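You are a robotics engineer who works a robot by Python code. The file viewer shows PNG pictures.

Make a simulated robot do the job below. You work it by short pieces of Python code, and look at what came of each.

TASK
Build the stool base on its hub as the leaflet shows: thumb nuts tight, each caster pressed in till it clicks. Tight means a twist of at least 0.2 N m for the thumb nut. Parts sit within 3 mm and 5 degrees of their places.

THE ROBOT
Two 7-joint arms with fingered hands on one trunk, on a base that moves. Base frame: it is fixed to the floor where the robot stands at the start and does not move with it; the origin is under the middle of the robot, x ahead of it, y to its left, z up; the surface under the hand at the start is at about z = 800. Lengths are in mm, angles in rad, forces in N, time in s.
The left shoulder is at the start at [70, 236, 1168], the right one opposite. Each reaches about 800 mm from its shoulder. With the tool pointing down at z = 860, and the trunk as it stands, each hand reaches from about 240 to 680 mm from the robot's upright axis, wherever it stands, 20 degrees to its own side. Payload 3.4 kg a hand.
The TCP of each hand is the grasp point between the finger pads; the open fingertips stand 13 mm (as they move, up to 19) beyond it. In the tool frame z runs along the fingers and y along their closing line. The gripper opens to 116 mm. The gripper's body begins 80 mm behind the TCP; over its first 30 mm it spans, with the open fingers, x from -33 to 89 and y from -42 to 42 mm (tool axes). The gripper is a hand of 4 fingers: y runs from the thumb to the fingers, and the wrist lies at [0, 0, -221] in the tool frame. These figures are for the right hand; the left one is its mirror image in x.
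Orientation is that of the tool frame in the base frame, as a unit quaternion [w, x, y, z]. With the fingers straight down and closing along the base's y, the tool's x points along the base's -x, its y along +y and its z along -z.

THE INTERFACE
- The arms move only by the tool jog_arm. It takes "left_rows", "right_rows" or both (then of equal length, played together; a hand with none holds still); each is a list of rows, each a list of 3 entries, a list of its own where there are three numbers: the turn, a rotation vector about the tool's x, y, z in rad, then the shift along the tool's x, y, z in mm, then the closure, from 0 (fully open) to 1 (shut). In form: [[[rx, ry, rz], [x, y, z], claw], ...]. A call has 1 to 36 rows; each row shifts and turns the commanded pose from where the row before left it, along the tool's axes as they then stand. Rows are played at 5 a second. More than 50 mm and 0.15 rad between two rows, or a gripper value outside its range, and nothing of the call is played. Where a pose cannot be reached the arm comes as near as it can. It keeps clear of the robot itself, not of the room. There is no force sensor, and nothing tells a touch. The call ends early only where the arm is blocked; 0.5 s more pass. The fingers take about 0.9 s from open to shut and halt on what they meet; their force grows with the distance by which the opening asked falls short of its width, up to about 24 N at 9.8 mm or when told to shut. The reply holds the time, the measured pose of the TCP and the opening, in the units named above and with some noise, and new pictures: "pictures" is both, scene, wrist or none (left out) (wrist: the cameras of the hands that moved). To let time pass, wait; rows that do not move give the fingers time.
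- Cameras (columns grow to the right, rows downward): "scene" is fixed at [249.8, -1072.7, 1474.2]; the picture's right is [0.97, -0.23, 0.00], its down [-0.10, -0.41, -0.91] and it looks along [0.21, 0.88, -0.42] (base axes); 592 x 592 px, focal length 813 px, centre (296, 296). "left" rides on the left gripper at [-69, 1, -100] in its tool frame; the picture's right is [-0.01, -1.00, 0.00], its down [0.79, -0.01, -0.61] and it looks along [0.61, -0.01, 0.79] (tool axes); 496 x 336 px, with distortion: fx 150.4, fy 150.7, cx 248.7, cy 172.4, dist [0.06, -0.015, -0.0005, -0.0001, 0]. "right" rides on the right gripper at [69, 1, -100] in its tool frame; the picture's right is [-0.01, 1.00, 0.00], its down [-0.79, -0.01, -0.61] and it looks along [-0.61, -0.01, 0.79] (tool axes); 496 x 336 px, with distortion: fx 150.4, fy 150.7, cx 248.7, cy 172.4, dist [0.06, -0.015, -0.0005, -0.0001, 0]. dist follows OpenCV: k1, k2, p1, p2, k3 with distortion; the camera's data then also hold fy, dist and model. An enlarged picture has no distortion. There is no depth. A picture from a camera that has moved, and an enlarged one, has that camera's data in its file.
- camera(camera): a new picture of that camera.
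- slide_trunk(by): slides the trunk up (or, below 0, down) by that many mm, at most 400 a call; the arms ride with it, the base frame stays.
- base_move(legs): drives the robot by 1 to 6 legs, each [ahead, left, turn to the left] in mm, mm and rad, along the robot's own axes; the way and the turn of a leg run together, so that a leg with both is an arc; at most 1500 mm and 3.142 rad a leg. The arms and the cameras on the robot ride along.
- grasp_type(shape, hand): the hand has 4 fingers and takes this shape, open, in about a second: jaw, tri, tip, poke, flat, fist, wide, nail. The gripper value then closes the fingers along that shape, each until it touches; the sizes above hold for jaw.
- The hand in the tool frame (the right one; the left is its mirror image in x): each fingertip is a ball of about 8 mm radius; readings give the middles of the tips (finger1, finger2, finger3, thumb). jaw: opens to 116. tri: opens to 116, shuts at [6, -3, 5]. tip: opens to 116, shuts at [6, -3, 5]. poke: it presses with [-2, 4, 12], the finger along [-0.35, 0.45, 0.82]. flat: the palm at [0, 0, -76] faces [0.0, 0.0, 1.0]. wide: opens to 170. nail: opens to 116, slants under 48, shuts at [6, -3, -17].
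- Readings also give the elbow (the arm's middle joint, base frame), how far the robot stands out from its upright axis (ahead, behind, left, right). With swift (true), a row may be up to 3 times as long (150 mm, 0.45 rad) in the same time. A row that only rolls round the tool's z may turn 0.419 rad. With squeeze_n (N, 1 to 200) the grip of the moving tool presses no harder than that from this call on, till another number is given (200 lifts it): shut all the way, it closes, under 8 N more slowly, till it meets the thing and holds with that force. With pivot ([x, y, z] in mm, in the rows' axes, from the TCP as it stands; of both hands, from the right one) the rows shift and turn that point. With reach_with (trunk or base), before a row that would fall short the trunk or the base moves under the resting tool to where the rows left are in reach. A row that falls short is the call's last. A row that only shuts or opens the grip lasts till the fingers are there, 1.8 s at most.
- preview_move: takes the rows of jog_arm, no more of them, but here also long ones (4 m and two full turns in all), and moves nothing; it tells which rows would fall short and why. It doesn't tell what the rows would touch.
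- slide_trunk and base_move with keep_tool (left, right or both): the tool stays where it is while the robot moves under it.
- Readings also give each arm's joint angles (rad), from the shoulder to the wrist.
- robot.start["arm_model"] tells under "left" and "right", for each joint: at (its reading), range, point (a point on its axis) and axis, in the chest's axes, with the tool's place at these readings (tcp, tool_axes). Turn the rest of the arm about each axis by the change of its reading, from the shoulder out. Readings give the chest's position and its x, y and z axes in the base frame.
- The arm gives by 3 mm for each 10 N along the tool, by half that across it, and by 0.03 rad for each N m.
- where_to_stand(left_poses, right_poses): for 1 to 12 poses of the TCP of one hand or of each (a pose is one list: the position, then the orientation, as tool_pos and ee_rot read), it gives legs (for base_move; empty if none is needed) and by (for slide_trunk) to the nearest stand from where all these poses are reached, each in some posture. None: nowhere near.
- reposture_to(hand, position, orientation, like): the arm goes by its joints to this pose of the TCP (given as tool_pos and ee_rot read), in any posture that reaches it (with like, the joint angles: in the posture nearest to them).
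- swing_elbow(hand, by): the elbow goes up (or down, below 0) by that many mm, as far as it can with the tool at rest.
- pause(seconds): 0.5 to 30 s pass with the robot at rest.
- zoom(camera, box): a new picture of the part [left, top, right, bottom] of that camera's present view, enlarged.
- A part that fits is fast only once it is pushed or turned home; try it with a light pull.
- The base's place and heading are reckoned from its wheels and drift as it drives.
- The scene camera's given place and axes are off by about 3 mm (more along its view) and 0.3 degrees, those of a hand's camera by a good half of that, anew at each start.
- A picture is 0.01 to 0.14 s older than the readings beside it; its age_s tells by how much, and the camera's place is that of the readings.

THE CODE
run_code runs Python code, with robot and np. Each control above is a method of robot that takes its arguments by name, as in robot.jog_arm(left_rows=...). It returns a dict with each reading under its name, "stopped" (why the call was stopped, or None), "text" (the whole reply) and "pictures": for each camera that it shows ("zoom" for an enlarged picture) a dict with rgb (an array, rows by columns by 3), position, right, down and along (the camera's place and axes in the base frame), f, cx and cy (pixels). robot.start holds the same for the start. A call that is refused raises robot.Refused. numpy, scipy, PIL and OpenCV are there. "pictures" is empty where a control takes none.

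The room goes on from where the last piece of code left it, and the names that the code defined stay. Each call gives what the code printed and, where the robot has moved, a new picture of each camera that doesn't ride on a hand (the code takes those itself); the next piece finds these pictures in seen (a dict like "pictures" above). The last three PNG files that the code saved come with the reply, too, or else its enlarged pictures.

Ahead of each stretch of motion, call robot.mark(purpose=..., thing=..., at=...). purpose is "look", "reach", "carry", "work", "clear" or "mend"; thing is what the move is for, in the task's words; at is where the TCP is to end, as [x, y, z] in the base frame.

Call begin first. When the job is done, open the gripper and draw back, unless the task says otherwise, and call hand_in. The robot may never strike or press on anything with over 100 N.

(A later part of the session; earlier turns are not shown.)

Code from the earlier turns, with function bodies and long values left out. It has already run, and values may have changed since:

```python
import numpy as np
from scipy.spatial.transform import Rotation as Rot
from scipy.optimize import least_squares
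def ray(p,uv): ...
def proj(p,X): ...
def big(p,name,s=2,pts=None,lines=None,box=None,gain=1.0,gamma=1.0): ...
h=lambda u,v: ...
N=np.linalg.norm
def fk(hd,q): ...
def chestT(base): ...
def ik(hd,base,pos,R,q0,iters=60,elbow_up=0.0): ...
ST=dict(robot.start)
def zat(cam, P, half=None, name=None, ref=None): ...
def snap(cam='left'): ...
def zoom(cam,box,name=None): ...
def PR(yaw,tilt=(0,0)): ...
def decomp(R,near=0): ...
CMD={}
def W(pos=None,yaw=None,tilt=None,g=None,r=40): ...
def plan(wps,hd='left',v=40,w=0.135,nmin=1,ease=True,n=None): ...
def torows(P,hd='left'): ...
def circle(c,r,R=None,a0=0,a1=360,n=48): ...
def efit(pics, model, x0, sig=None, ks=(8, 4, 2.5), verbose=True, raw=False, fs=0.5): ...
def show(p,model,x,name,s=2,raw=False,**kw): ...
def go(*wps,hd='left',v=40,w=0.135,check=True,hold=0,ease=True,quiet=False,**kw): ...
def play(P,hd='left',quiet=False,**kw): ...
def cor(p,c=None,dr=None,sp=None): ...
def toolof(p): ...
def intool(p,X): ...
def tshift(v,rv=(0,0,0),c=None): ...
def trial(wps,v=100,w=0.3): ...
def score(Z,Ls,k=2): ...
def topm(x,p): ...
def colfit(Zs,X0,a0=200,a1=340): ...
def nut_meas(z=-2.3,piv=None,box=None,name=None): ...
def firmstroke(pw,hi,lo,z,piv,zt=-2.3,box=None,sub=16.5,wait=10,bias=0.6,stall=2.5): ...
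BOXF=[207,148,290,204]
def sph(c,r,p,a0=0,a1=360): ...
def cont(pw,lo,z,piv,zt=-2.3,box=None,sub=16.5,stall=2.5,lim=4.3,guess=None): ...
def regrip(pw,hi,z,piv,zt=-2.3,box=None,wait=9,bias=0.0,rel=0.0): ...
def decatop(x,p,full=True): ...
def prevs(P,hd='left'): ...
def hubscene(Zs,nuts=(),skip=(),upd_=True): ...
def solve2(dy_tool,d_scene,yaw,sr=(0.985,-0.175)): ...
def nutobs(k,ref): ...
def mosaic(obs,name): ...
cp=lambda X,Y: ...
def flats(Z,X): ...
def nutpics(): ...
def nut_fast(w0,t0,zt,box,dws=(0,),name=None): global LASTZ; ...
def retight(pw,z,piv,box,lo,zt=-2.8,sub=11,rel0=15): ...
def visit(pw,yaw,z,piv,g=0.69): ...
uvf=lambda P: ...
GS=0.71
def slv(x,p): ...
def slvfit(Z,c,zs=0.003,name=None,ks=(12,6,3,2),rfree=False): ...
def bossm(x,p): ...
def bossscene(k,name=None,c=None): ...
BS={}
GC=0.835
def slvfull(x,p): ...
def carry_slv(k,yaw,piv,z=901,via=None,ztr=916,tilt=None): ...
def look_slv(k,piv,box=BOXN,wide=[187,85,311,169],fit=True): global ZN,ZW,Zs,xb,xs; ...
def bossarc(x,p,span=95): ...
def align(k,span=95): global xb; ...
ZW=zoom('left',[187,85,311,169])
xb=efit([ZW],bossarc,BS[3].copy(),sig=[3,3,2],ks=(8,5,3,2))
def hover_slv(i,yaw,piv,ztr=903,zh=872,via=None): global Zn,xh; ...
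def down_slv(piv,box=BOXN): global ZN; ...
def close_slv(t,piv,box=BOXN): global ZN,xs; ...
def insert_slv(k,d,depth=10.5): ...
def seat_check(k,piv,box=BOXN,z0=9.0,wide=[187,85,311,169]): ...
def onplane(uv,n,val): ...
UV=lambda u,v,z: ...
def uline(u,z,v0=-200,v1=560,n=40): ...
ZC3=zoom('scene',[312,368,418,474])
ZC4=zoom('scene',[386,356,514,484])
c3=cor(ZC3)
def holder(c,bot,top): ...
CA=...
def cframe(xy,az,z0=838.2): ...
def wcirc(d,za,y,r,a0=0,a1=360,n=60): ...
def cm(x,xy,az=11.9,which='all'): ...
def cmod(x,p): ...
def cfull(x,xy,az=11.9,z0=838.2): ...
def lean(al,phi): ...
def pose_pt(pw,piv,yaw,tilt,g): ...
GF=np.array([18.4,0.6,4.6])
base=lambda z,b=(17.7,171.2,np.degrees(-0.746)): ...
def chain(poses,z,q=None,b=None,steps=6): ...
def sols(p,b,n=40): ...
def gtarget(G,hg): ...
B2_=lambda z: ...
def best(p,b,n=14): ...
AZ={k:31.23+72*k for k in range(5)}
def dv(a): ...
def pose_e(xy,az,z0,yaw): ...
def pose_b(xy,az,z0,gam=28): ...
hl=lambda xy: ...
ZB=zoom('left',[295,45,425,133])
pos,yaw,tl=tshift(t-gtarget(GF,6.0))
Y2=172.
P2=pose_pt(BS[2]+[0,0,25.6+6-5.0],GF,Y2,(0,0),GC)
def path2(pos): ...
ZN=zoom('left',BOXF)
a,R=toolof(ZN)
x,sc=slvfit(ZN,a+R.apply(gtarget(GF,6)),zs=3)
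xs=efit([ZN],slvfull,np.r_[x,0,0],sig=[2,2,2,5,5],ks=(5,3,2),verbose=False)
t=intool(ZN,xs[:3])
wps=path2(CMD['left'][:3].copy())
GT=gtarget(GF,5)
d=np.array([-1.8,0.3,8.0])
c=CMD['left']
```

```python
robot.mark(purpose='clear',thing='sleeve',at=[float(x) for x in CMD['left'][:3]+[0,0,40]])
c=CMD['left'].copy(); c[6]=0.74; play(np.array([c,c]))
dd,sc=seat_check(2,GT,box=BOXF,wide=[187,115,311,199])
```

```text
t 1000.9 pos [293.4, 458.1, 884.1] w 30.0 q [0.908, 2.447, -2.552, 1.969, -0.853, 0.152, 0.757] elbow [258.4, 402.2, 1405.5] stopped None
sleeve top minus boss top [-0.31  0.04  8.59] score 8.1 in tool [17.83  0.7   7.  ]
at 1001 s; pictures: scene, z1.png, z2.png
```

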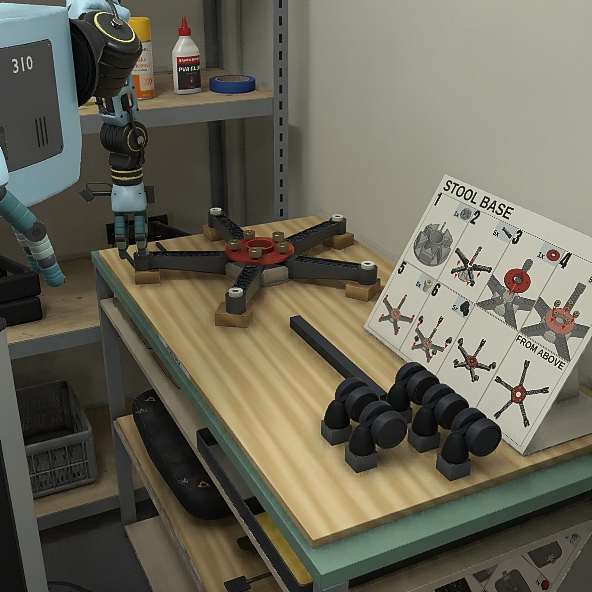

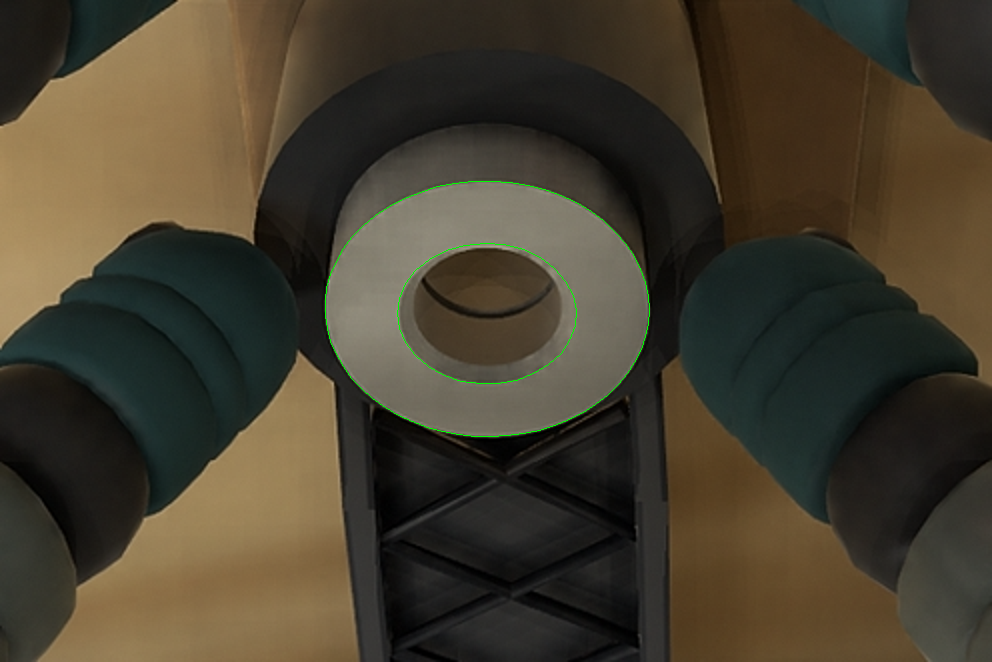

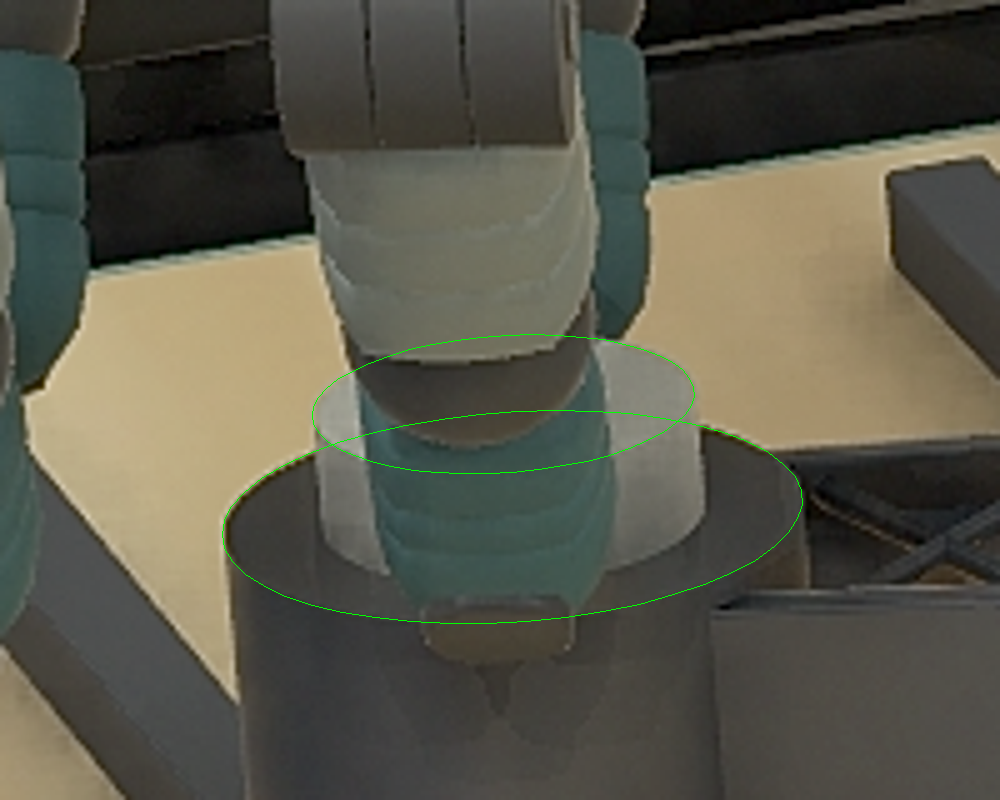

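```python
sil=[(403,880),(406,845),(412,815),(421,782),(432,750),(441,724),(452,702),(470,681),(490,662),(508,644),(525,632),(545,624),(565,621),(410,920),(422,940),(440,958),(470,974),(500,982),(530,987),(560,988),(600,986),(640,978),(675,960),(700,938),(710,912),(711,880)]
o=c3['position']; d=ray(c3,np.array([h(*p) for p in sil]))
for z in (0,1,2,3,5,8,12,15,18,21,24,27,30,33,36,38,39,40,41):
    X=o+d*((838.2+z-o[2])/d[:,2])[:,None]; r_=N(X[:,:2]-CA['B'],axis=1); print(z,round(r_.min(),1),sil[int(np.argmin(r_))])
# wheel profile from the hand picture (camera lies near the wheels' mid-plane)
cB=cor(ZB); print(Rot.from_euler('z',-11.9,degrees=True).apply(cB['position']-np.r_[CA['B'],838.2]))
def solid(x):
    d,za,wi,w1,w2,wo,ri,R_,ro=x[:9]
    return [[wcirc(d,za,s*y,r,n=90) for y,r in ((wi,ri),(w1,R_),(w2,R_),(wo,ro))] for s in (1,-1)]
from scipy.spatial import ConvexHull
def hulld(c,rings,px):
    uv=proj(c,np.concatenate(rings)); H=ConvexHull(uv); return (px@H.equations[:,:2].T+H.equations[:,2]).max(1)
obs=[(cB,'B',0,[(417,195),(432,165),(449,133),(465,121),(482,110),(550,113),(650,131),(750,167),(840,202),(862,214),(863,235),(862,255),(830,293),(800,335),(780,363),(752,372),(700,355),(520,300),(425,268)]),
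     (cB,'B',1,[(300,400),(279,443),(279,460),(281,475),(340,515),(420,552),(500,578),(575,591),(595,586),(613,577),(645,535),(684,484),(678,468),(600,440),(400,374)]),
     (c3,'B',1,[(652,700),(668,640),(705,580),(760,525),(820,490),(890,477),(940,483),(1000,530),(1045,585),(1065,650),(1060,725),(1020,805),(950,868),(850,901),(790,893),(730,868),(690,830),(660,765)]),
     (c3,'B',0,[(529,610),(538,545),(572,480),(625,420),(690,378),(760,362),(810,369),(860,405),(905,450)])]
def res(x):
    r=[]; S=solid(x)
    for c,k,s,px in obs:
        dxy=x[9:12] if c is cB else np.zeros(3); T=cframe(CA[k]+dxy[:2],11.9+(x[12] if c is cB else 0),838.2+dxy[2])
        r.append(hulld(c,[T(a) for a in S[s]],np.array([h(*p) for p in px])))
    return np.r_[np.concatenate(r),x[9:12]/[2,2,0.7],x[12]/0.3]
s=least_squares(res,[31.5,30,6.3,8.3,18.5,23.3,23,25,23,0,-2,0,0],loss='soft_l1'); print(s.x,np.abs(s.fun).mean()); XW=s.x
```

```text
0 16.3 (560, 988)
1 17.7 (560, 988)
2 17.9 (403, 880)
3 17.9 (403, 880)
5 18.1 (406, 845)
8 17.7 (406, 845)
12 17.1 (412, 815)
15 16.4 (421, 782)
18 15.8 (432, 750)
21 15.1 (432, 750)
24 14.2 (441, 724)
27 12.5 (470, 681)
30 10.4 (490, 662)
33 8.5 (508, 644)
36 5.8 (545, 624)
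38 3.1 (565, 621)
39 1.6 (565, 621)
40 0.2 (565, 621)
41 1.4 (565, 621)
[-93.11   1.09 209.68]
[32.2  29.22  6.55  7.47 20.24 23.62 24.09 24.9  22.42 -1.12 -1.54  1.44 -0.11] 0.911255904632772
at 1001 s; pictures: none, as the robot has not moved
```

```python
CW=[32.2,29.2,6.5,7.5,20.2,23.6,24.1,24.9,22.5]
CONE=[(0.3,16.6),(1,17.6),(3,18),(6,18),(12,17.1),(18,15.8),(24,14.1),(27,12.5),(30,10.5),(33,8.5),(36,5.8),(38.5,2.5)]
STEM=None
def cparts():
    S=solid(CW); P=[np.concatenate(S[0]),np.concatenate(S[1]),np.concatenate([circle((0,0,z),r,n=90) for z,r in CONE])]
    if STEM is not None: P.append(np.concatenate([circle((0,0,z),r,n=60) for z,r in STEM]))
    return P
def cR(x): return Rot.from_rotvec(np.radians([x[3],x[4],0]))*Rot.from_euler('z',x[5],degrees=True)
def cT(x,P): return cR(x).apply(P)+x[:3]
_CH={}
def chull(i,P):
    k=(i,len(P),round(float(P.sum()),3))
    if k not in _CH: _CH[k]=ConvexHull(P,qhull_options='QJ').equations
    return _CH[k]
def hidden(o,X,eq,eps=0.25):
    # does the segment o->X pass through the convex solid (shrunk by eps)?
    a=eq[:,:3]@o+eq[:,3]+eps; b=(X-o)@eq[:,:3].T
    with np.errstate(divide='ignore',invalid='ignore'): t=-a[None]/b
    t0=np.where(b<0,t,-np.inf).max(1); t1=np.where(b>0,t,np.inf).min(1)
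    return (t0<t1)&(t0<0.995)
def fingerballs():
    a=np.array(ST['left_tool_pos']); q=ST['left_ee_rot']; R=Rot.from_quat([q[1],q[2],q[3],q[0]]); B=[]
    for f in ST['left_fingertips']:
        f=np.array(f); sg=np.sign(f[1]); kn=np.array([np.sign(f[0])*19,sg*(46+0.45*abs(f[1])),-40]); rt=np.array([np.sign(f[0])*19,sg*28,-85])
        for t in np.linspace(0,1,9): B.append(np.r_[f+(kn-f)*t,10+2.5*t]); B.append(np.r_[kn+(rt-kn)*t,13.5])
    return np.array(B),a,R
def contours(x,p,fingers=True,step=1.5):
    c=cor(p); o=cR(x).inv().apply(c['position']-x[:3]); parts=cparts(); Ls=[]
    for P in parts:
        uv=proj(c,cT(x,P)); V=P[ConvexHull(uv).vertices]; V=np.r_[V,V[:1]]
        s=np.r_[0,np.cumsum(N(np.diff(V,axis=0),axis=1))]; t=np.arange(0,s[-1],step); Ls.append(np.c_[[np.interp(t,s,V[:,j]) for j in range(3)]].T)
    sg=np.sign(o[1])
    if abs(o[1])>30: Ls.append(wcirc(CW[0],CW[1],sg*CW[5],20,n=84)); Ls.append(wcirc(CW[0],CW[1],-sg*CW[3],CW[7],40,170,n=36))
    if fingers:
        B,a,R=fingerballs()
        if p['cam']=='left': a,R=toolof(p)
        Bc=cR(x).inv().apply(a+R.apply(B[:,:3])-x[:3])
    out=[]; Hh,Ww=np.asarray(p['rgb']).shape[:2]
    for Ln in Ls:
        vis=np.ones(len(Ln),bool)
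        for i,P in enumerate(parts): vis&=~hidden(o,Ln,chull(i,P))
        if fingers:
            D=Ln-o; l=N(D,axis=1); D=D/l[:,None]; tt=np.clip((Bc-o)@D.T,0,l[None]); dist=N((Bc-o)[:,None]-tt[...,None]*D[None],axis=2); vis&=(dist>B[:,3:4]).all(0)
        uv=proj(c,cT(x,Ln)); vis&=(uv[:,0]>3)&(uv[:,0]<Ww-3)&(uv[:,1]>3)&(uv[:,1]<Hh-3)
        idx=np.flatnonzero(vis)
        for g in np.split(idx,np.flatnonzero(np.diff(idx)>1)+1):
            if len(g)>=4: out.append(Ln[g])
    return out
def cfit(pics,x0,sig=(4,4,2,1,1,2),ks=(10,6,3,2),fingers=True,names=None,gamma=0.55):
    x=np.array(x0,float)
    for kk in (ks[:2],ks[2:]):
        C={id(p):contours(x,p,fingers) for p in pics}; m=lambda x,p:[cT(x,l) for l in C[id(p)]]
        x=efit(pics,m,x,sig=sig,ks=kk,verbose=False)
    sc=[round(score(p,m(x,p)),1) for p in pics]
    for p,nm in zip(pics,names or []):
        if nm: show(p,m,x,nm,gamma=gamma)
    return x,sc
print(cfit([ZC3],np.r_[CA['B'],838.2,0,0,11.9],fingers=False,names=['z1.png']))
print(cfit([ZB],np.r_[CA['B'],838.2,0,0,11.9],fingers=False,names=['z2.png']))
for k,Z in (('A',ZC3),('C',ZC4),('D',ZC4),('E',ZC4)): x,sc=cfit([Z],np.r_[CA[k],838.2,0,0,11.9],sig=(2,2,0.1,0.3,0.3,2),fingers=False); print(k,x-np.r_[CA[k],838.2,0,0,11.9],sc)
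```

```text
(array([ 535.66, -233.93,  839.3 ,    0.9 ,   -1.3 ,   12.38]), [6.9])
(array([ 535.98, -233.11,  838.61,   -0.33,   -1.1 ,   11.45]), [6.0])
A [ 0.12 -0.47 -0.07  0.8  -1.27  0.39] [5.8]
C [-0.19  0.37  0.03  0.54  0.04  0.63] [6.4]
D [ 0.03 -0.33 -0.12  0.89 -1.14  0.73] [6.2]
E [-0.27 -0.75  0.32  0.71 -0.74  0.64] [6.4]
at 1001 s; pictures: z1.png, z2.png
```

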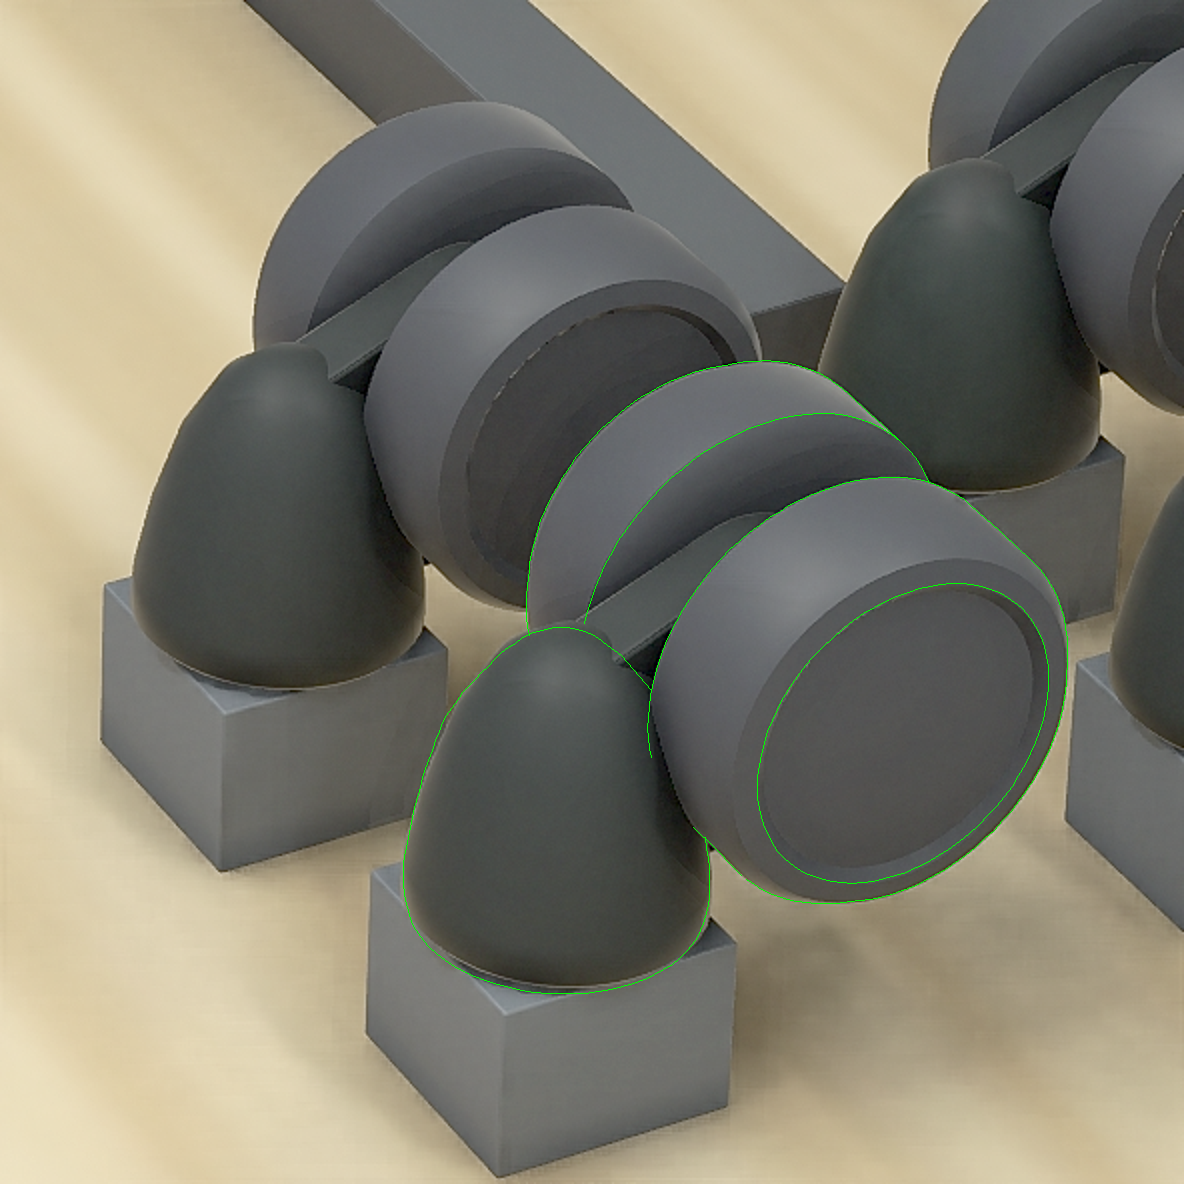

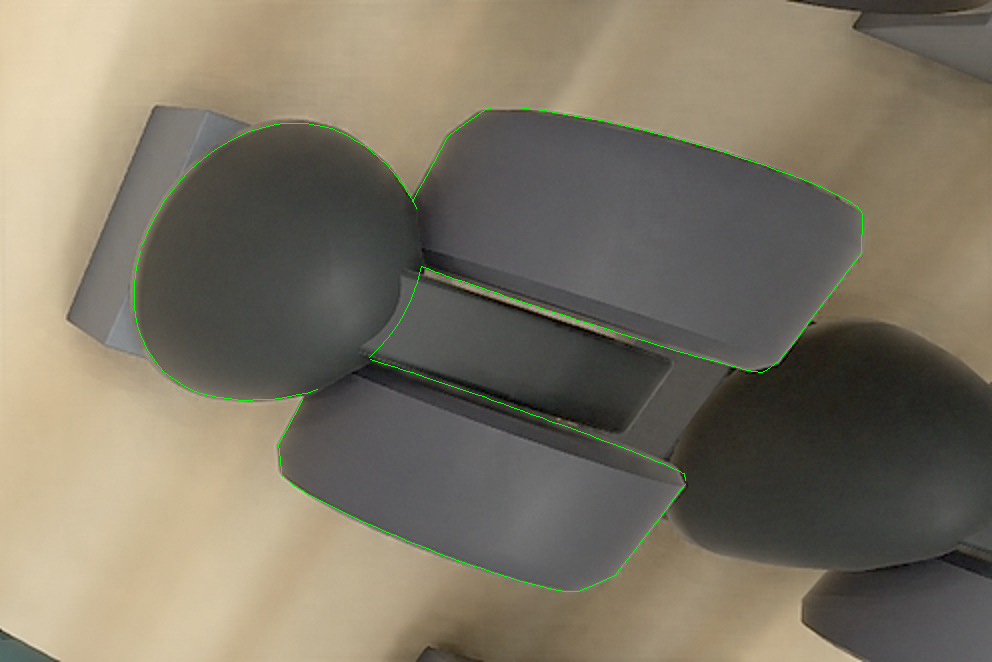

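```python
CW=[31.7,29.8,6.5,7.5,20.2,23.6,24.1,24.9,22.5]
CONE=[(0.9,16.6),(1.6,17.7),(3.5,18.15),(6,18.1),(12,17.1),(18,15.7),(24,13.8),(27,12.3),(30,10.5),(33,8.5),(36,5.8),(38.8,2.5)]
def pose_e(xy,az,z0,yaw,g=0.48,zg=32.0): return np.r_[np.r_[xy,z0+zg+4.6]+CW[0]*dv(az),yaw,0,0,g]
def tr2(wps,v=48,w=0.145,dz=0):
    P=plan(wps,v=v,w=w,ease=False); P[:,2]-=dz*np.minimum(1,np.maximum(0,np.arange(len(P))-3)/4)
    k=int(np.ceil(len(P)/35)); P=np.r_[P[k-1:-1:k],P[-1:]]
    r=robot.preview_move(left_rows=torows(P)); return len(P),r['text'].split('\n')[0]
c=CMD['left']
for y0 in (101.9,-78.1):
    PA=pose_e(CA['A'],11.9,838.2,y0); PB=pose_e(BS[2][:2],AZ[2],878.6,y0+AZ[2]-11.9)
    wps=[W(c[:3]+[0,0,45],r=20),W(UV(550,200,940),yaw=c[3]+(y0-c[3])*0.4,r=130),W(PA[:3]+[0,0,60],yaw=y0,g=0.48,r=0),W(PA[:3],r=0),W(PA[:3]+[0,0,90],r=30),W(UV(560,180,965),yaw=y0+95,r=130),W(PB[:3]+[0,0,45],yaw=PB[3],r=0),W(PB[:3]-[0,0,12])]
    for dz in (0,30,60): print(y0,dz,tr2(wps,dz=dz))
```

```text
101.9 0 (20, 'left hand would fall short: row 8, 9, 10 (row 8: joint 1, 2 at its end (1 is at the shoulder); short by 42.0 mm and 0.07 rad; another posture of the arm reaches the last pose; with reach_with the robot looks for a place from which the rows are in reach)')
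101.9 30 (20, 'left hand would fall short: row 8, 9, 10, 20 (row 8: joint 1, 2 at its end (1 is at the shoulder); short by 73.0 mm and 0.105 rad; another posture of the arm reaches the last pose; with reach_with the robot looks for a place from which the rows are in reach)')
101.9 60 (20, 'left hand would fall short: row 7, 8, 9, 10 (row 7: joint 1, 2 at its end (1 is at the shoulder); short by 28.0 mm and 0.035 rad; another posture of the arm reaches the last pose; with reach_with the robot looks for a place from which the rows are in reach)')
-78.1 0 (28, 'every row is in reach')
-78.1 30 (28, 'left hand would fall short: row 11, 12, 13, 14, 15, 16, 17, 18, 19, 20, 21 (row 11: joint 2, 7 at its end (1 is at the shoulder); short by 3.0 mm and 0.017 rad; another posture of the arm reaches the last pose; with reach_with the robot looks for a place from which the rows are in reach)')
-78.1 60 (28, 'left hand would fall short: row 12, 13, 14, 15, 16, 17, 18, 19, 20 (row 12: joint 2, 7 at its end (1 is at the shoulder); short by 27.0 mm and 0.14 rad; another posture of the arm reaches the last pose; with reach_with the robot looks for a place from which the rows are in reach)')
at 1001 s; pictures: scene
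```

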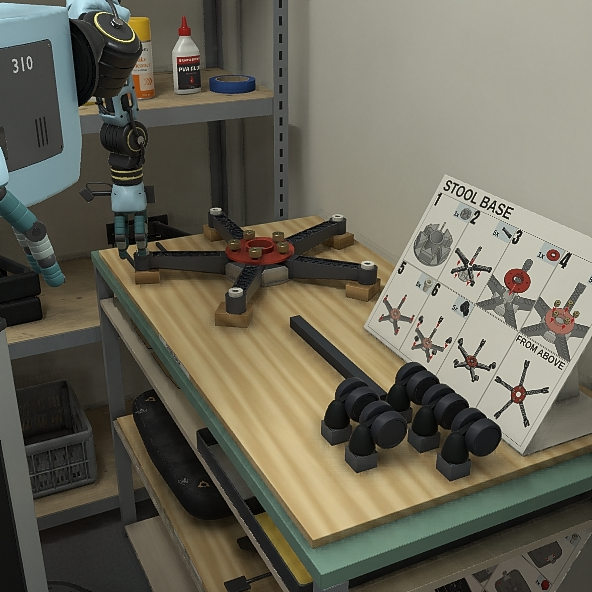

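```python
def bnow(dz=0):
    cp=np.array(ST['chest position']); return (43.4-0.5,18.8+1.0,np.degrees(-0.7446),cp[2]+dz)
x,Rx,P,A=fk('left',ST['left_joint angles']); Rb,tb=chestT(bnow()); print(Rb@x+tb,ST['left_tool_pos'],uvf(Rb@P[1]+tb))
def jpath(qa,qb,b=None,n=11):
    Rb,tb=chestT(b or bnow())
    for t in np.linspace(0,1,n):
        x,Rx,P,A=fk('left',np.array(qa)+(np.array(qb)-np.array(qa))*t); X=Rb@x+tb; z=Rb@Rx[:,2]; E=Rb@P[3]+tb
        print('  %.1f tcp uv'%t,uvf(X).round(),'z',round(X[2]),'tilt %.0f'%np.degrees(np.arccos(-z[2])),'elbow',uvf(E).round(),round(E[2]))
c=CMD['left']; qL,err,m,el=ik('left',bnow(),c[:3]+[0,0,45],PR(c[3]),ST['left_joint angles'],iters=8); print(qL,err)
PA=pose_e(CA['A'],11.9,838.2,101.9)
for seed in ((1.0,0.3,-1.2,1.4,-2.0,1.5,1.5),(1.6,0.6,-1.8,1.4,-1.2,1.2,1.0),(1.9,0.6,-2.1,1.4,-0.9,1.0,1.0)):
    q,err,m,el=ik('left',bnow(),PA[:3]+[0,0,75],PR(PA[3]),seed,iters=9); print(q.round(2),err,m.min()); jpath(qL,q)
```

```text
[291.26 456.57 885.45] [293.4, 458.1, 884.1] [281.34  84.87]
[ 0.79  2.57 -2.43  2.05 -0.84  0.25  0.72] 8.561508735053575
[ 0.95  0.74 -1.14  1.59 -2.01  1.57  1.7 ] 2.2872262064569365e-13 0.43786048625510987
  0.0 tcp uv [389. 377.] z 927 tilt 1 elbow [321. 319.] 1439
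  0.1 tcp uv [425. 330.] z 903 tilt 8 elbow [367. 320.] 1414
  0.2 tcp uv [455. 278.] z 882 tilt 14 elbow [411. 312.] 1385
  0.3 tcp uv [481. 221.] z 864 tilt 18 elbow [449. 296.] 1354
  0.4 tcp uv [503. 158.] z 851 tilt 20 elbow [483. 271.] 1323
  0.5 tcp uv [522.  89.] z 845 tilt 20 elbow [509. 239.] 1292
  0.6 tcp uv [534.  14.] z 846 tilt 18 elbow [528. 202.] 1264
  0.7 tcp uv [539. -65.] z 857 tilt 14 elbow [538. 160.] 1238
  0.8 tcp uv [ 535. -143.] z 879 tilt 9 elbow [541. 115.] 1215
  0.9 tcp uv [ 523. -216.] z 910 tilt 5 elbow [536.  69.] 1197
  1.0 tcp uv [ 503. -280.] z 950 tilt 0 elbow [523.  24.] 1184
[ 1.64  0.72 -2.07  1.59 -1.52  1.12  1.79] 2.9882293728904346e-13 0.49398765155117497
  0.0 tcp uv [389. 377.] z 927 tilt 1 elbow [321. 319.] 1439
  0.1 tcp uv [408. 321.] z 888 tilt 9 elbow [361. 327.] 1402
  0.2 tcp uv [427. 261.] z 859 tilt 16 elbow [401. 323.] 1366
  0.3 tcp uv [445. 199.] z 838 tilt 21 elbow [440. 307.] 1333
  0.4 tcp uv [463. 134.] z 826 tilt 25 elbow [475. 280.] 1304
  0.5 tcp uv [479.  67.] z 823 tilt 25 elbow [506. 243.] 1283
  0.6 tcp uv [494.  -2.] z 829 tilt 24 elbow [530. 198.] 1270
  0.7 tcp uv [506. -73.] z 845 tilt 21 elbow [547. 148.] 1266
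  0.8 tcp uv [ 512. -144.] z 870 tilt 15 elbow [555.  95.] 1271
  0.9 tcp uv [ 512. -214.] z 906 tilt 8 elbow [553.  42.] 1284
  1.0 tcp uv [ 503. -280.] z 950 tilt 0 elbow [540.  -8.] 1303
[ 1.91  0.53 -2.49  1.59 -1.19  0.86  1.72] 2.2645204655971194e-13 0.07101096328272094
  0.0 tcp uv [389. 377.] z 927 tilt 1 elbow [321. 319.] 1439
  0.1 tcp uv [401. 314.] z 880 tilt 10 elbow [363. 330.] 1395
  0.2 tcp uv [413. 246.] z 845 tilt 18 elbow [406. 324.] 1354
  0.3 tcp uv [426. 176.] z 823 tilt 24 elbow [448. 303.] 1317
  0.4 tcp uv [439. 107.] z 811 tilt 28 elbow [486. 269.] 1290
  0.5 tcp uv [453.  38.] z 811 tilt 29 elbow [518. 223.] 1274
  0.6 tcp uv [467. -30.] z 820 tilt 28 elbow [541. 170.] 1270
  0.7 tcp uv [480. -96.] z 839 tilt 24 elbow [554. 113.] 1279
  0.8 tcp uv [ 491. -160.] z 867 tilt 18 elbow [555.  57.] 1299
  0.9 tcp uv [ 500. -222.] z 904 tilt 10 elbow [543.   4.] 1328
  1.0 tcp uv [ 503. -280.] z 950 tilt 0 elbow [517. -42.] 1361
at 1001 s; pictures: none, as the robot has not moved
```

```python
c=CMD['left']; y0=101.9
PA=pose_e(CA['A'],11.9,838.2,y0)
for mid in ((600,250),(640,280),(680,300),(720,300),(600,100),(660,120),(520,120),(480,60)):
  for zz in (925,):
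    wps=[W(c[:3]+[0,0,40],r=20),W(UV(*mid,zz),yaw=c[3]+(y0-c[3])*0.4,r=130),W(PA[:3]+[0,0,60],yaw=y0,g=0.48,r=0),W(PA[:3],r=0)]
    n,tx=tr2(wps,v=44); print(mid,zz,n,tx[:110])
```

```text
(600, 250) 925 20 left hand would fall short: row 18, 19, 20 (row 18: joint 1, 2 at its end (1 is at the shoulder); short by 14.
(640, 280) 925 21 every row is in reach
(680, 300) 925 22 every row is in reach
(720, 300) 925 23 every row is in reach
(600, 100) 925 19 left hand would fall short: row 17, 18, 19 (row 17: joint 1, 2 at its end (1 is at the shoulder); short by 14.
(660, 120) 925 20 left hand would fall short: row 18, 19, 20 (row 18: joint 1, 2 at its end (1 is at the shoulder); short by 15.
(520, 120) 925 18 left hand would fall short: row 16, 17, 18 (row 16: joint 1, 2 at its end (1 is at the shoulder); short by 12.
(480, 60) 925 18 left hand would fall short: row 16, 17, 18 (row 16: joint 1, 2 at its end (1 is at the shoulder); short by 16.
at 1001 s; pictures: scene
```

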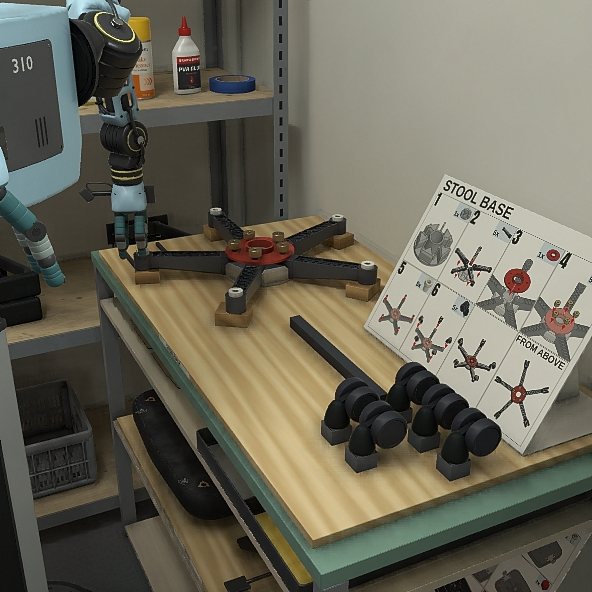

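```python
robot.mark(purpose='reach',thing='caster',at=[float(x) for x in PA[:3]])
go(W(c[:3]+[0,0,40],r=20),W(UV(675,295,927),yaw=c[3]+(y0-c[3])*0.4,r=130),W(PA[:3]+[0,0,52],yaw=y0,g=0.47,r=12),W(PA[:3]+[0,0,36]),v=44,hold=1)
def cbox(x,cam='left',ref=None):
    P=cT(x,np.concatenate(cparts())[::7]); return zat(cam,P,ref=ref)
L=snap('left'); big(cor(L),'z2.png',2,gamma=0.7)
x0=np.r_[CA['A'],838.2,0,0,11.9]; Zc=cbox(x0,ref=L); xa,sc=cfit([Zc],x0,ks=(14,8,4,2),names=['z1.png']); print(xa-x0,sc)
print('axle in tool',intool(Zc,cT(xa,[CW[0],0,CW[1]])),decomp(toolof(Zc)[1],y0))
```

```text
t 1006.1 pos [554.3, -160.8, 911.3] w 60.4 q [0.737, 0.632, -0.909, 1.529, -2.217, 1.611, 1.611] elbow [477.3, 135.8, 1136.7] stopped None
[-1.32 -2.18  0.99 -0.85  0.12 -0.21] [6.7]
axle in tool [-1.15  0.27 43.69] (np.float64(101.8632761137701), array([-0.05,  0.13]))
at 1006 s; pictures: scene, z2.png, z1.png
```

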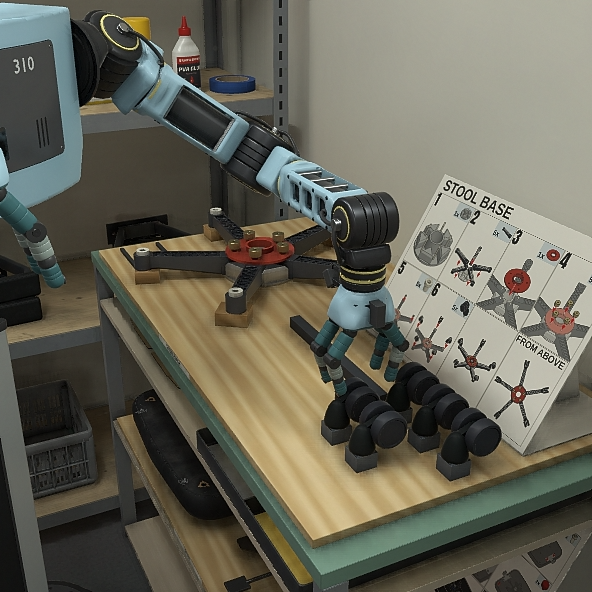

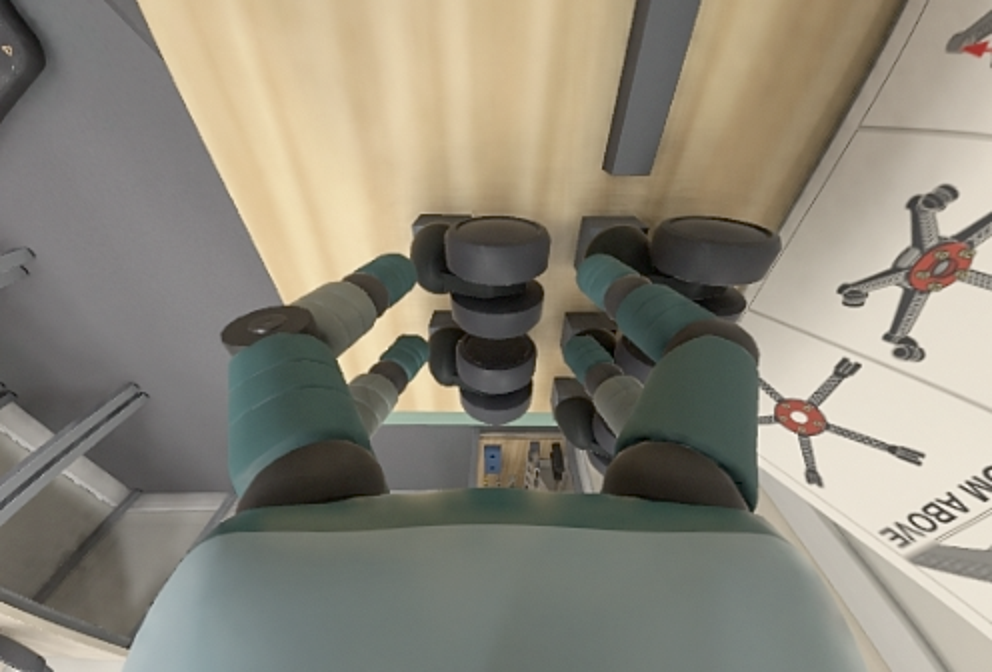

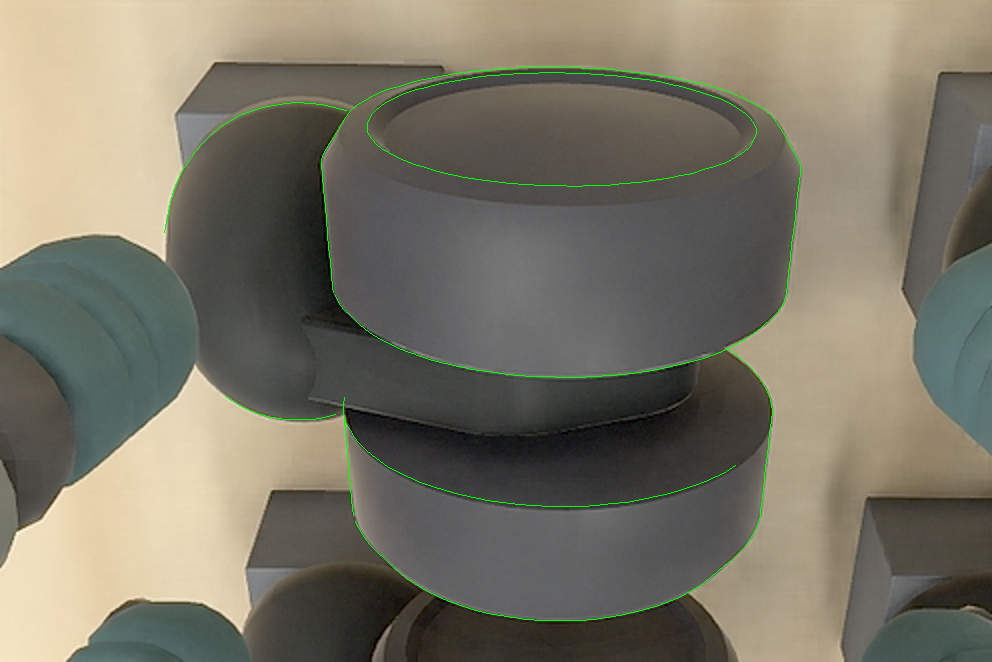

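```python
AX=np.array([-0.4,0.8,6.8])
t=intool(Zc,cT(xa,[CW[0],0,CW[1]])); pos,yaw,tl=tshift(t-AX-[0,0,0.7])
go(W([pos[0],pos[1],pos[2]+22],r=5),W(pos),v=14,hold=1)
def cmeas(x0,names=('z1.png','z2.png'),scene=True,ks=(12,7,4,2)):
    L=snap('left'); Zc=cbox(x0,ref=L); x,sc=cfit([Zc],x0,ks=ks,names=[names[0]])
    a,R=toolof(Zc); Rr=R.inv()*cR(x); t=intool(Zc,cT(x,[CW[0],0,CW[1]]))
    print('caster',x,sc,'axle in tool',t,'stem dir in tool',Rr.apply([0,0,-1])*57.3,'trail in tool',Rr.apply([1,0,0])*57.3)
    if scene:
        Zs=zat('scene',cT(x,np.array([[0,0,-30],[60,0,60],[-25,0,40]])),half=50); big(cor(Zs),names[1],2,gamma=0.6,lines=[cT(x,l) for l in contours(x,Zs)])
    else: Zs=None
    return x,t,Zc,Zs
xa2,t,Zc2,Zs2=cmeas(xa); print(ST['left_fingertips'])
```

```text
t 1008.0 pos [553.3, -159.9, 873.4] w 60.4 q [0.703, 0.604, -0.939, 1.449, -2.25, 1.524, 1.581] elbow [472.3, 132.6, 1129.7] stopped None
caster [ 521.7  -168.56  839.11   -0.88   -0.28   11.79] [6.4] axle in tool [-0.28  0.31  7.36] stem dir in tool [ 0.91 -0.18 57.29] trail in tool [ -0.16 -57.3   -0.18]
[[-18.7, 38.2, 4.6], [19.5, 38.3, 5.0], [19.2, -37.9, 4.1], [-19.2, -38.2, 4.5]]
at 1008 s; pictures: scene, z1.png, z2.png
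```

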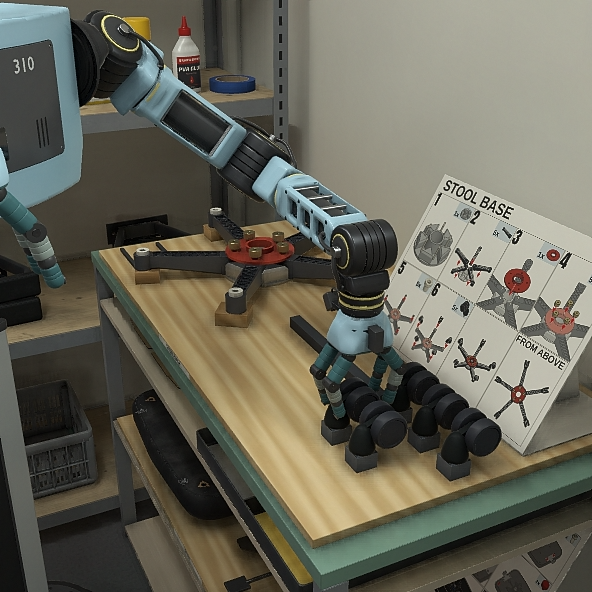

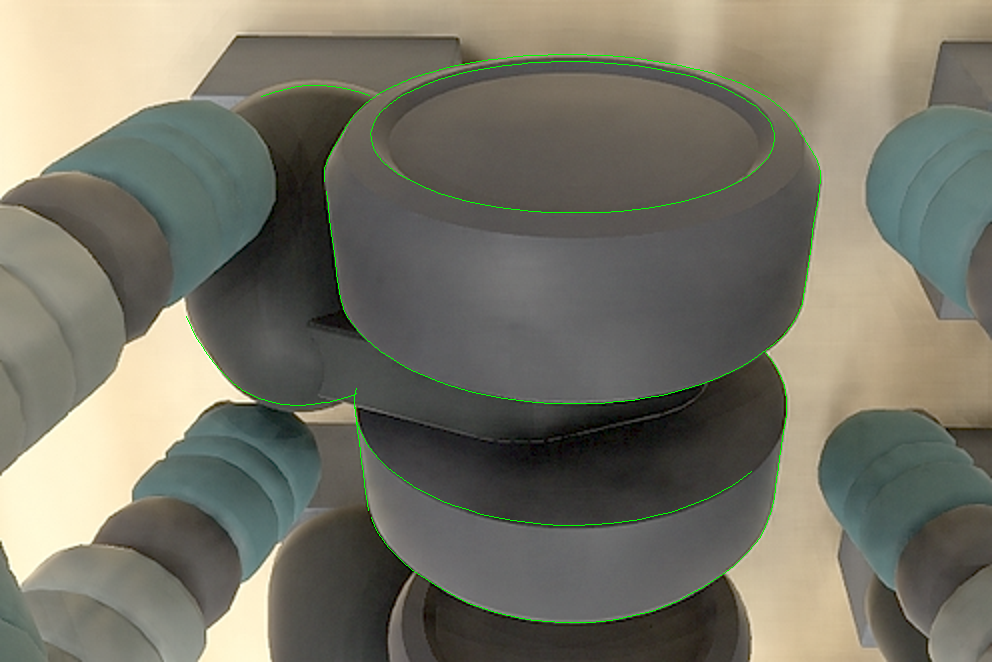

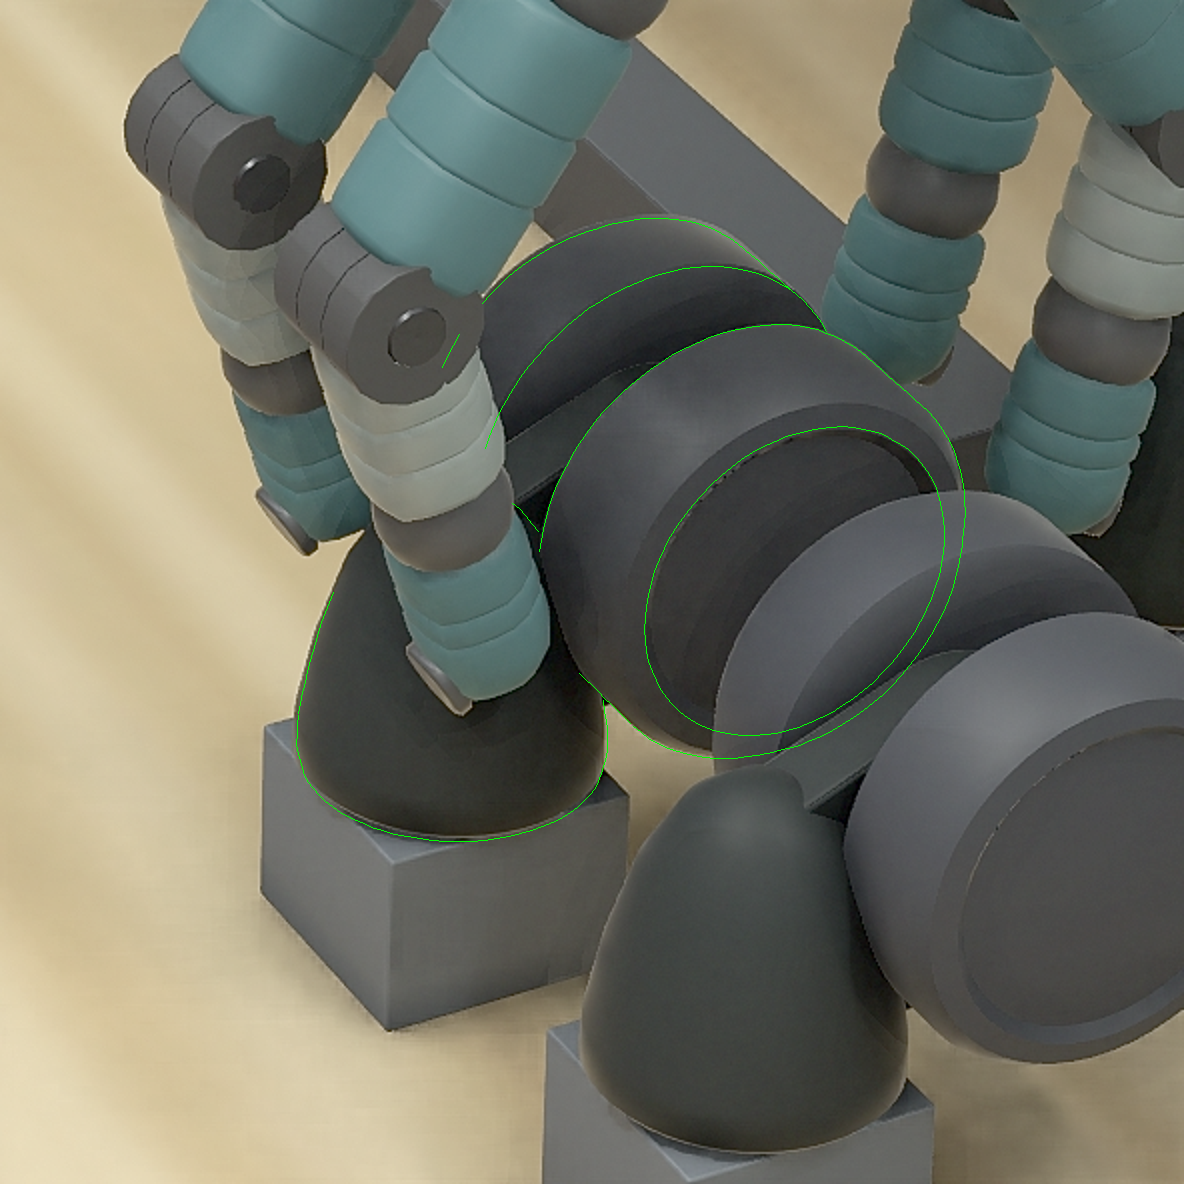

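```python
GE=0.635
pos,yaw,tl=tshift(t-AX+[0,0.3,0.3]); play(np.array([np.r_[pos,yaw,tl,0.47],np.r_[pos,yaw,tl,GE]]))
print(ST['left_fingertips'])
xa3,t,Zc3,Zs3=cmeas(xa2)
```

```text
t 1009.6 pos [553.0, -159.5, 873.0] w 45.9 q [0.702, 0.606, -0.939, 1.452, -2.25, 1.524, 1.583] elbow [472.1, 137.5, 1129.5] stopped None
[[-19.3, 29.9, 4.3], [18.8, 30.6, 4.5], [19.6, -30.8, 4.0], [-19.3, -29.8, 4.0]]
caster [ 521.44 -168.79  839.12   -0.75   -0.59   12.1 ] [5.7] axle in tool [0.28 0.6  6.88] stem dir in tool [ 0.83 -0.52 57.29] trail in tool [ -0.47 -57.3   -0.51]
at 1010 s; pictures: scene, z1.png, z2.png
```

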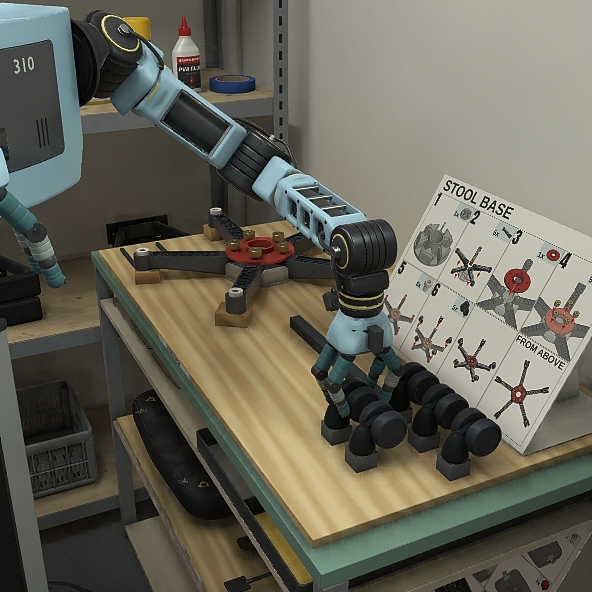

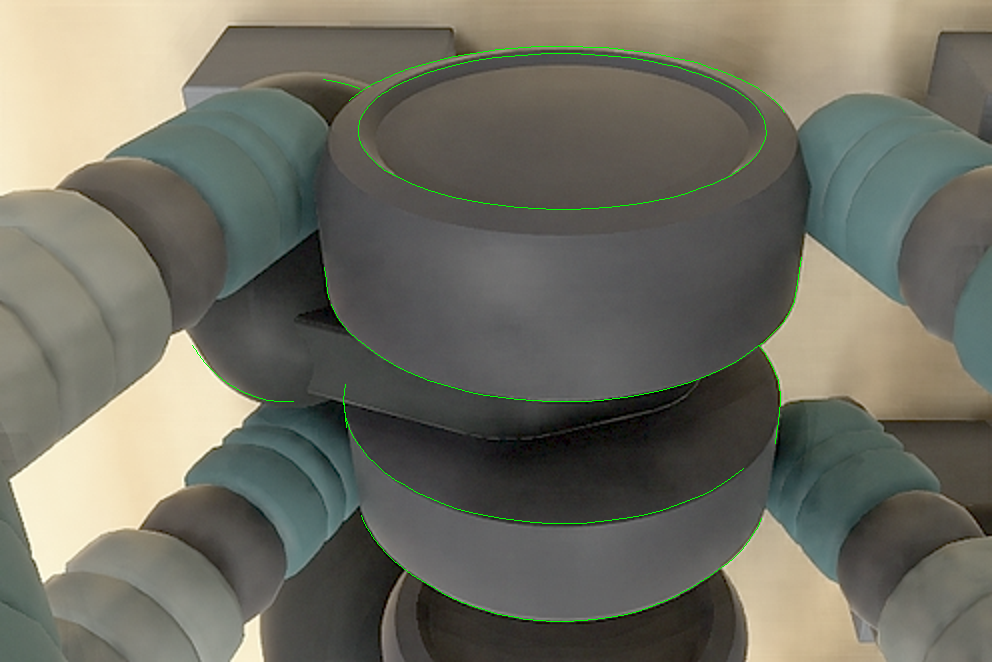

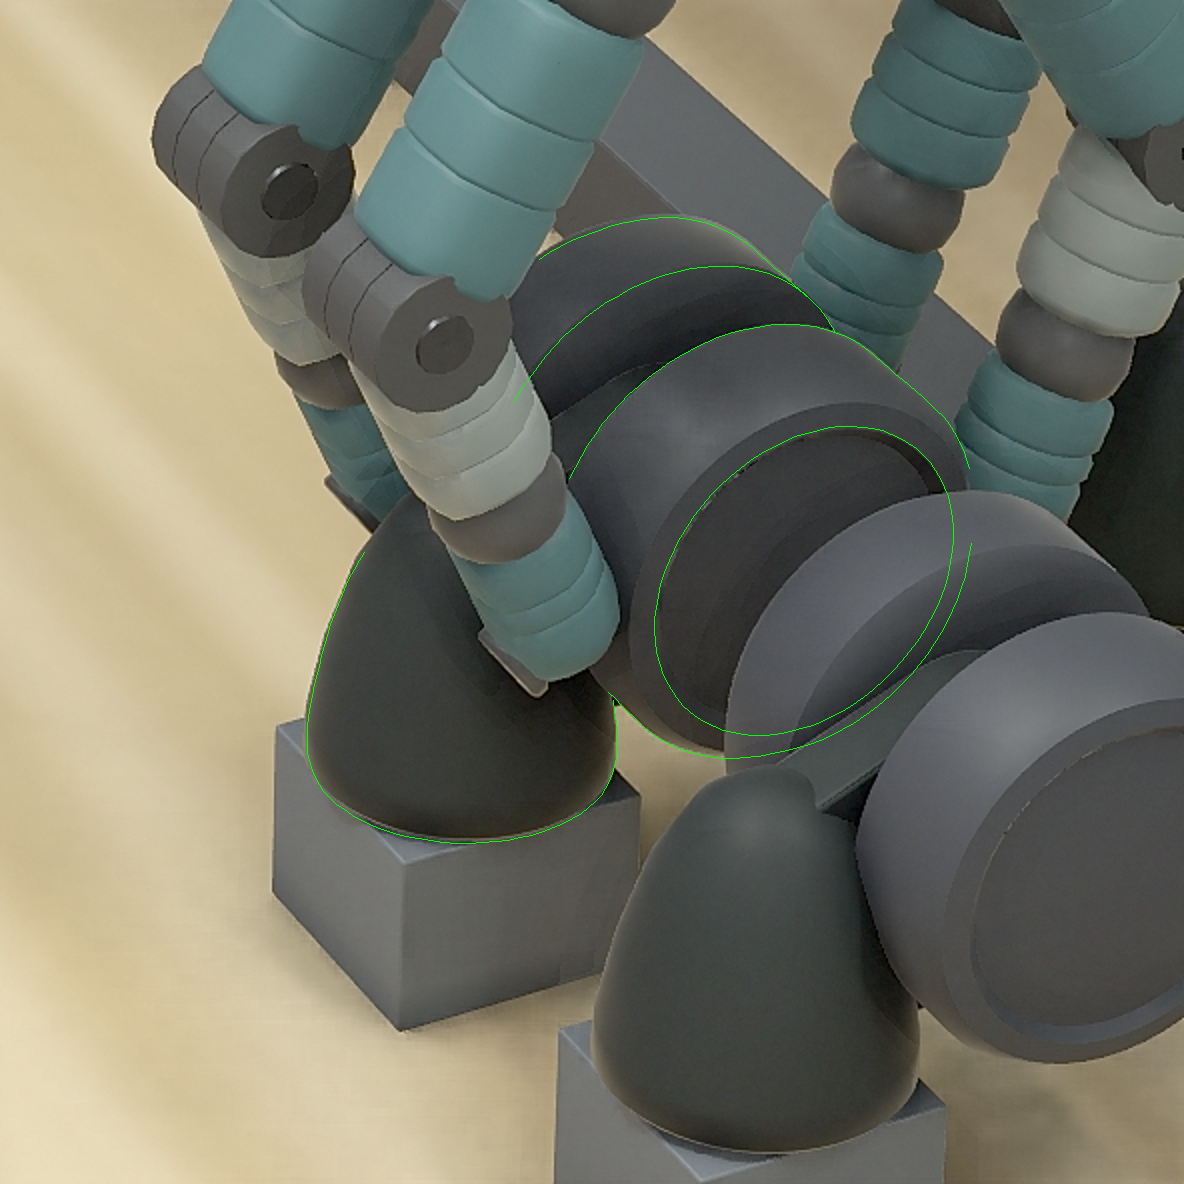

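```python
PB=pose_e(BS[2][:2],AZ[2],878.6,y0+AZ[2]-11.9)
robot.mark(purpose='carry',thing='caster',at=[float(x) for x in PB[:3]])
c=CMD['left']; go(W(c[:3]+[0,0,36]),v=9,hold=1)
xa4,t,Zc4,Zs4=cmeas(xa3+[0,0,36,0,0,0]); print(ST['left_fingertips'])
Zst=zat('scene',cT(xa4,np.array([[0,0,-10]]))); big(cor(Zst),'z3.png',2,gamma=0.7)
```

```text
t 1011.3 pos [553.1, -158.2, 911.2] w 45.3 q [0.733, 0.641, -0.913, 1.539, -2.211, 1.609, 1.613] elbow [480.0, 142.5, 1137.0] stopped None
caster [ 521.07 -166.61  874.5    -0.78   -0.64   12.12] [5.9] axle in tool [0.3  0.6  7.26] stem dir in tool [ 0.97 -0.5  57.29] trail in tool [ -0.44 -57.3   -0.5 ]
[[-19.2, 31.0, 5.0], [19.1, 31.4, 5.0], [19.6, -30.8, 4.0], [-19.3, -29.8, 4.0]]
at 1011 s; pictures: scene, z1.png, z2.png, z3.png
```

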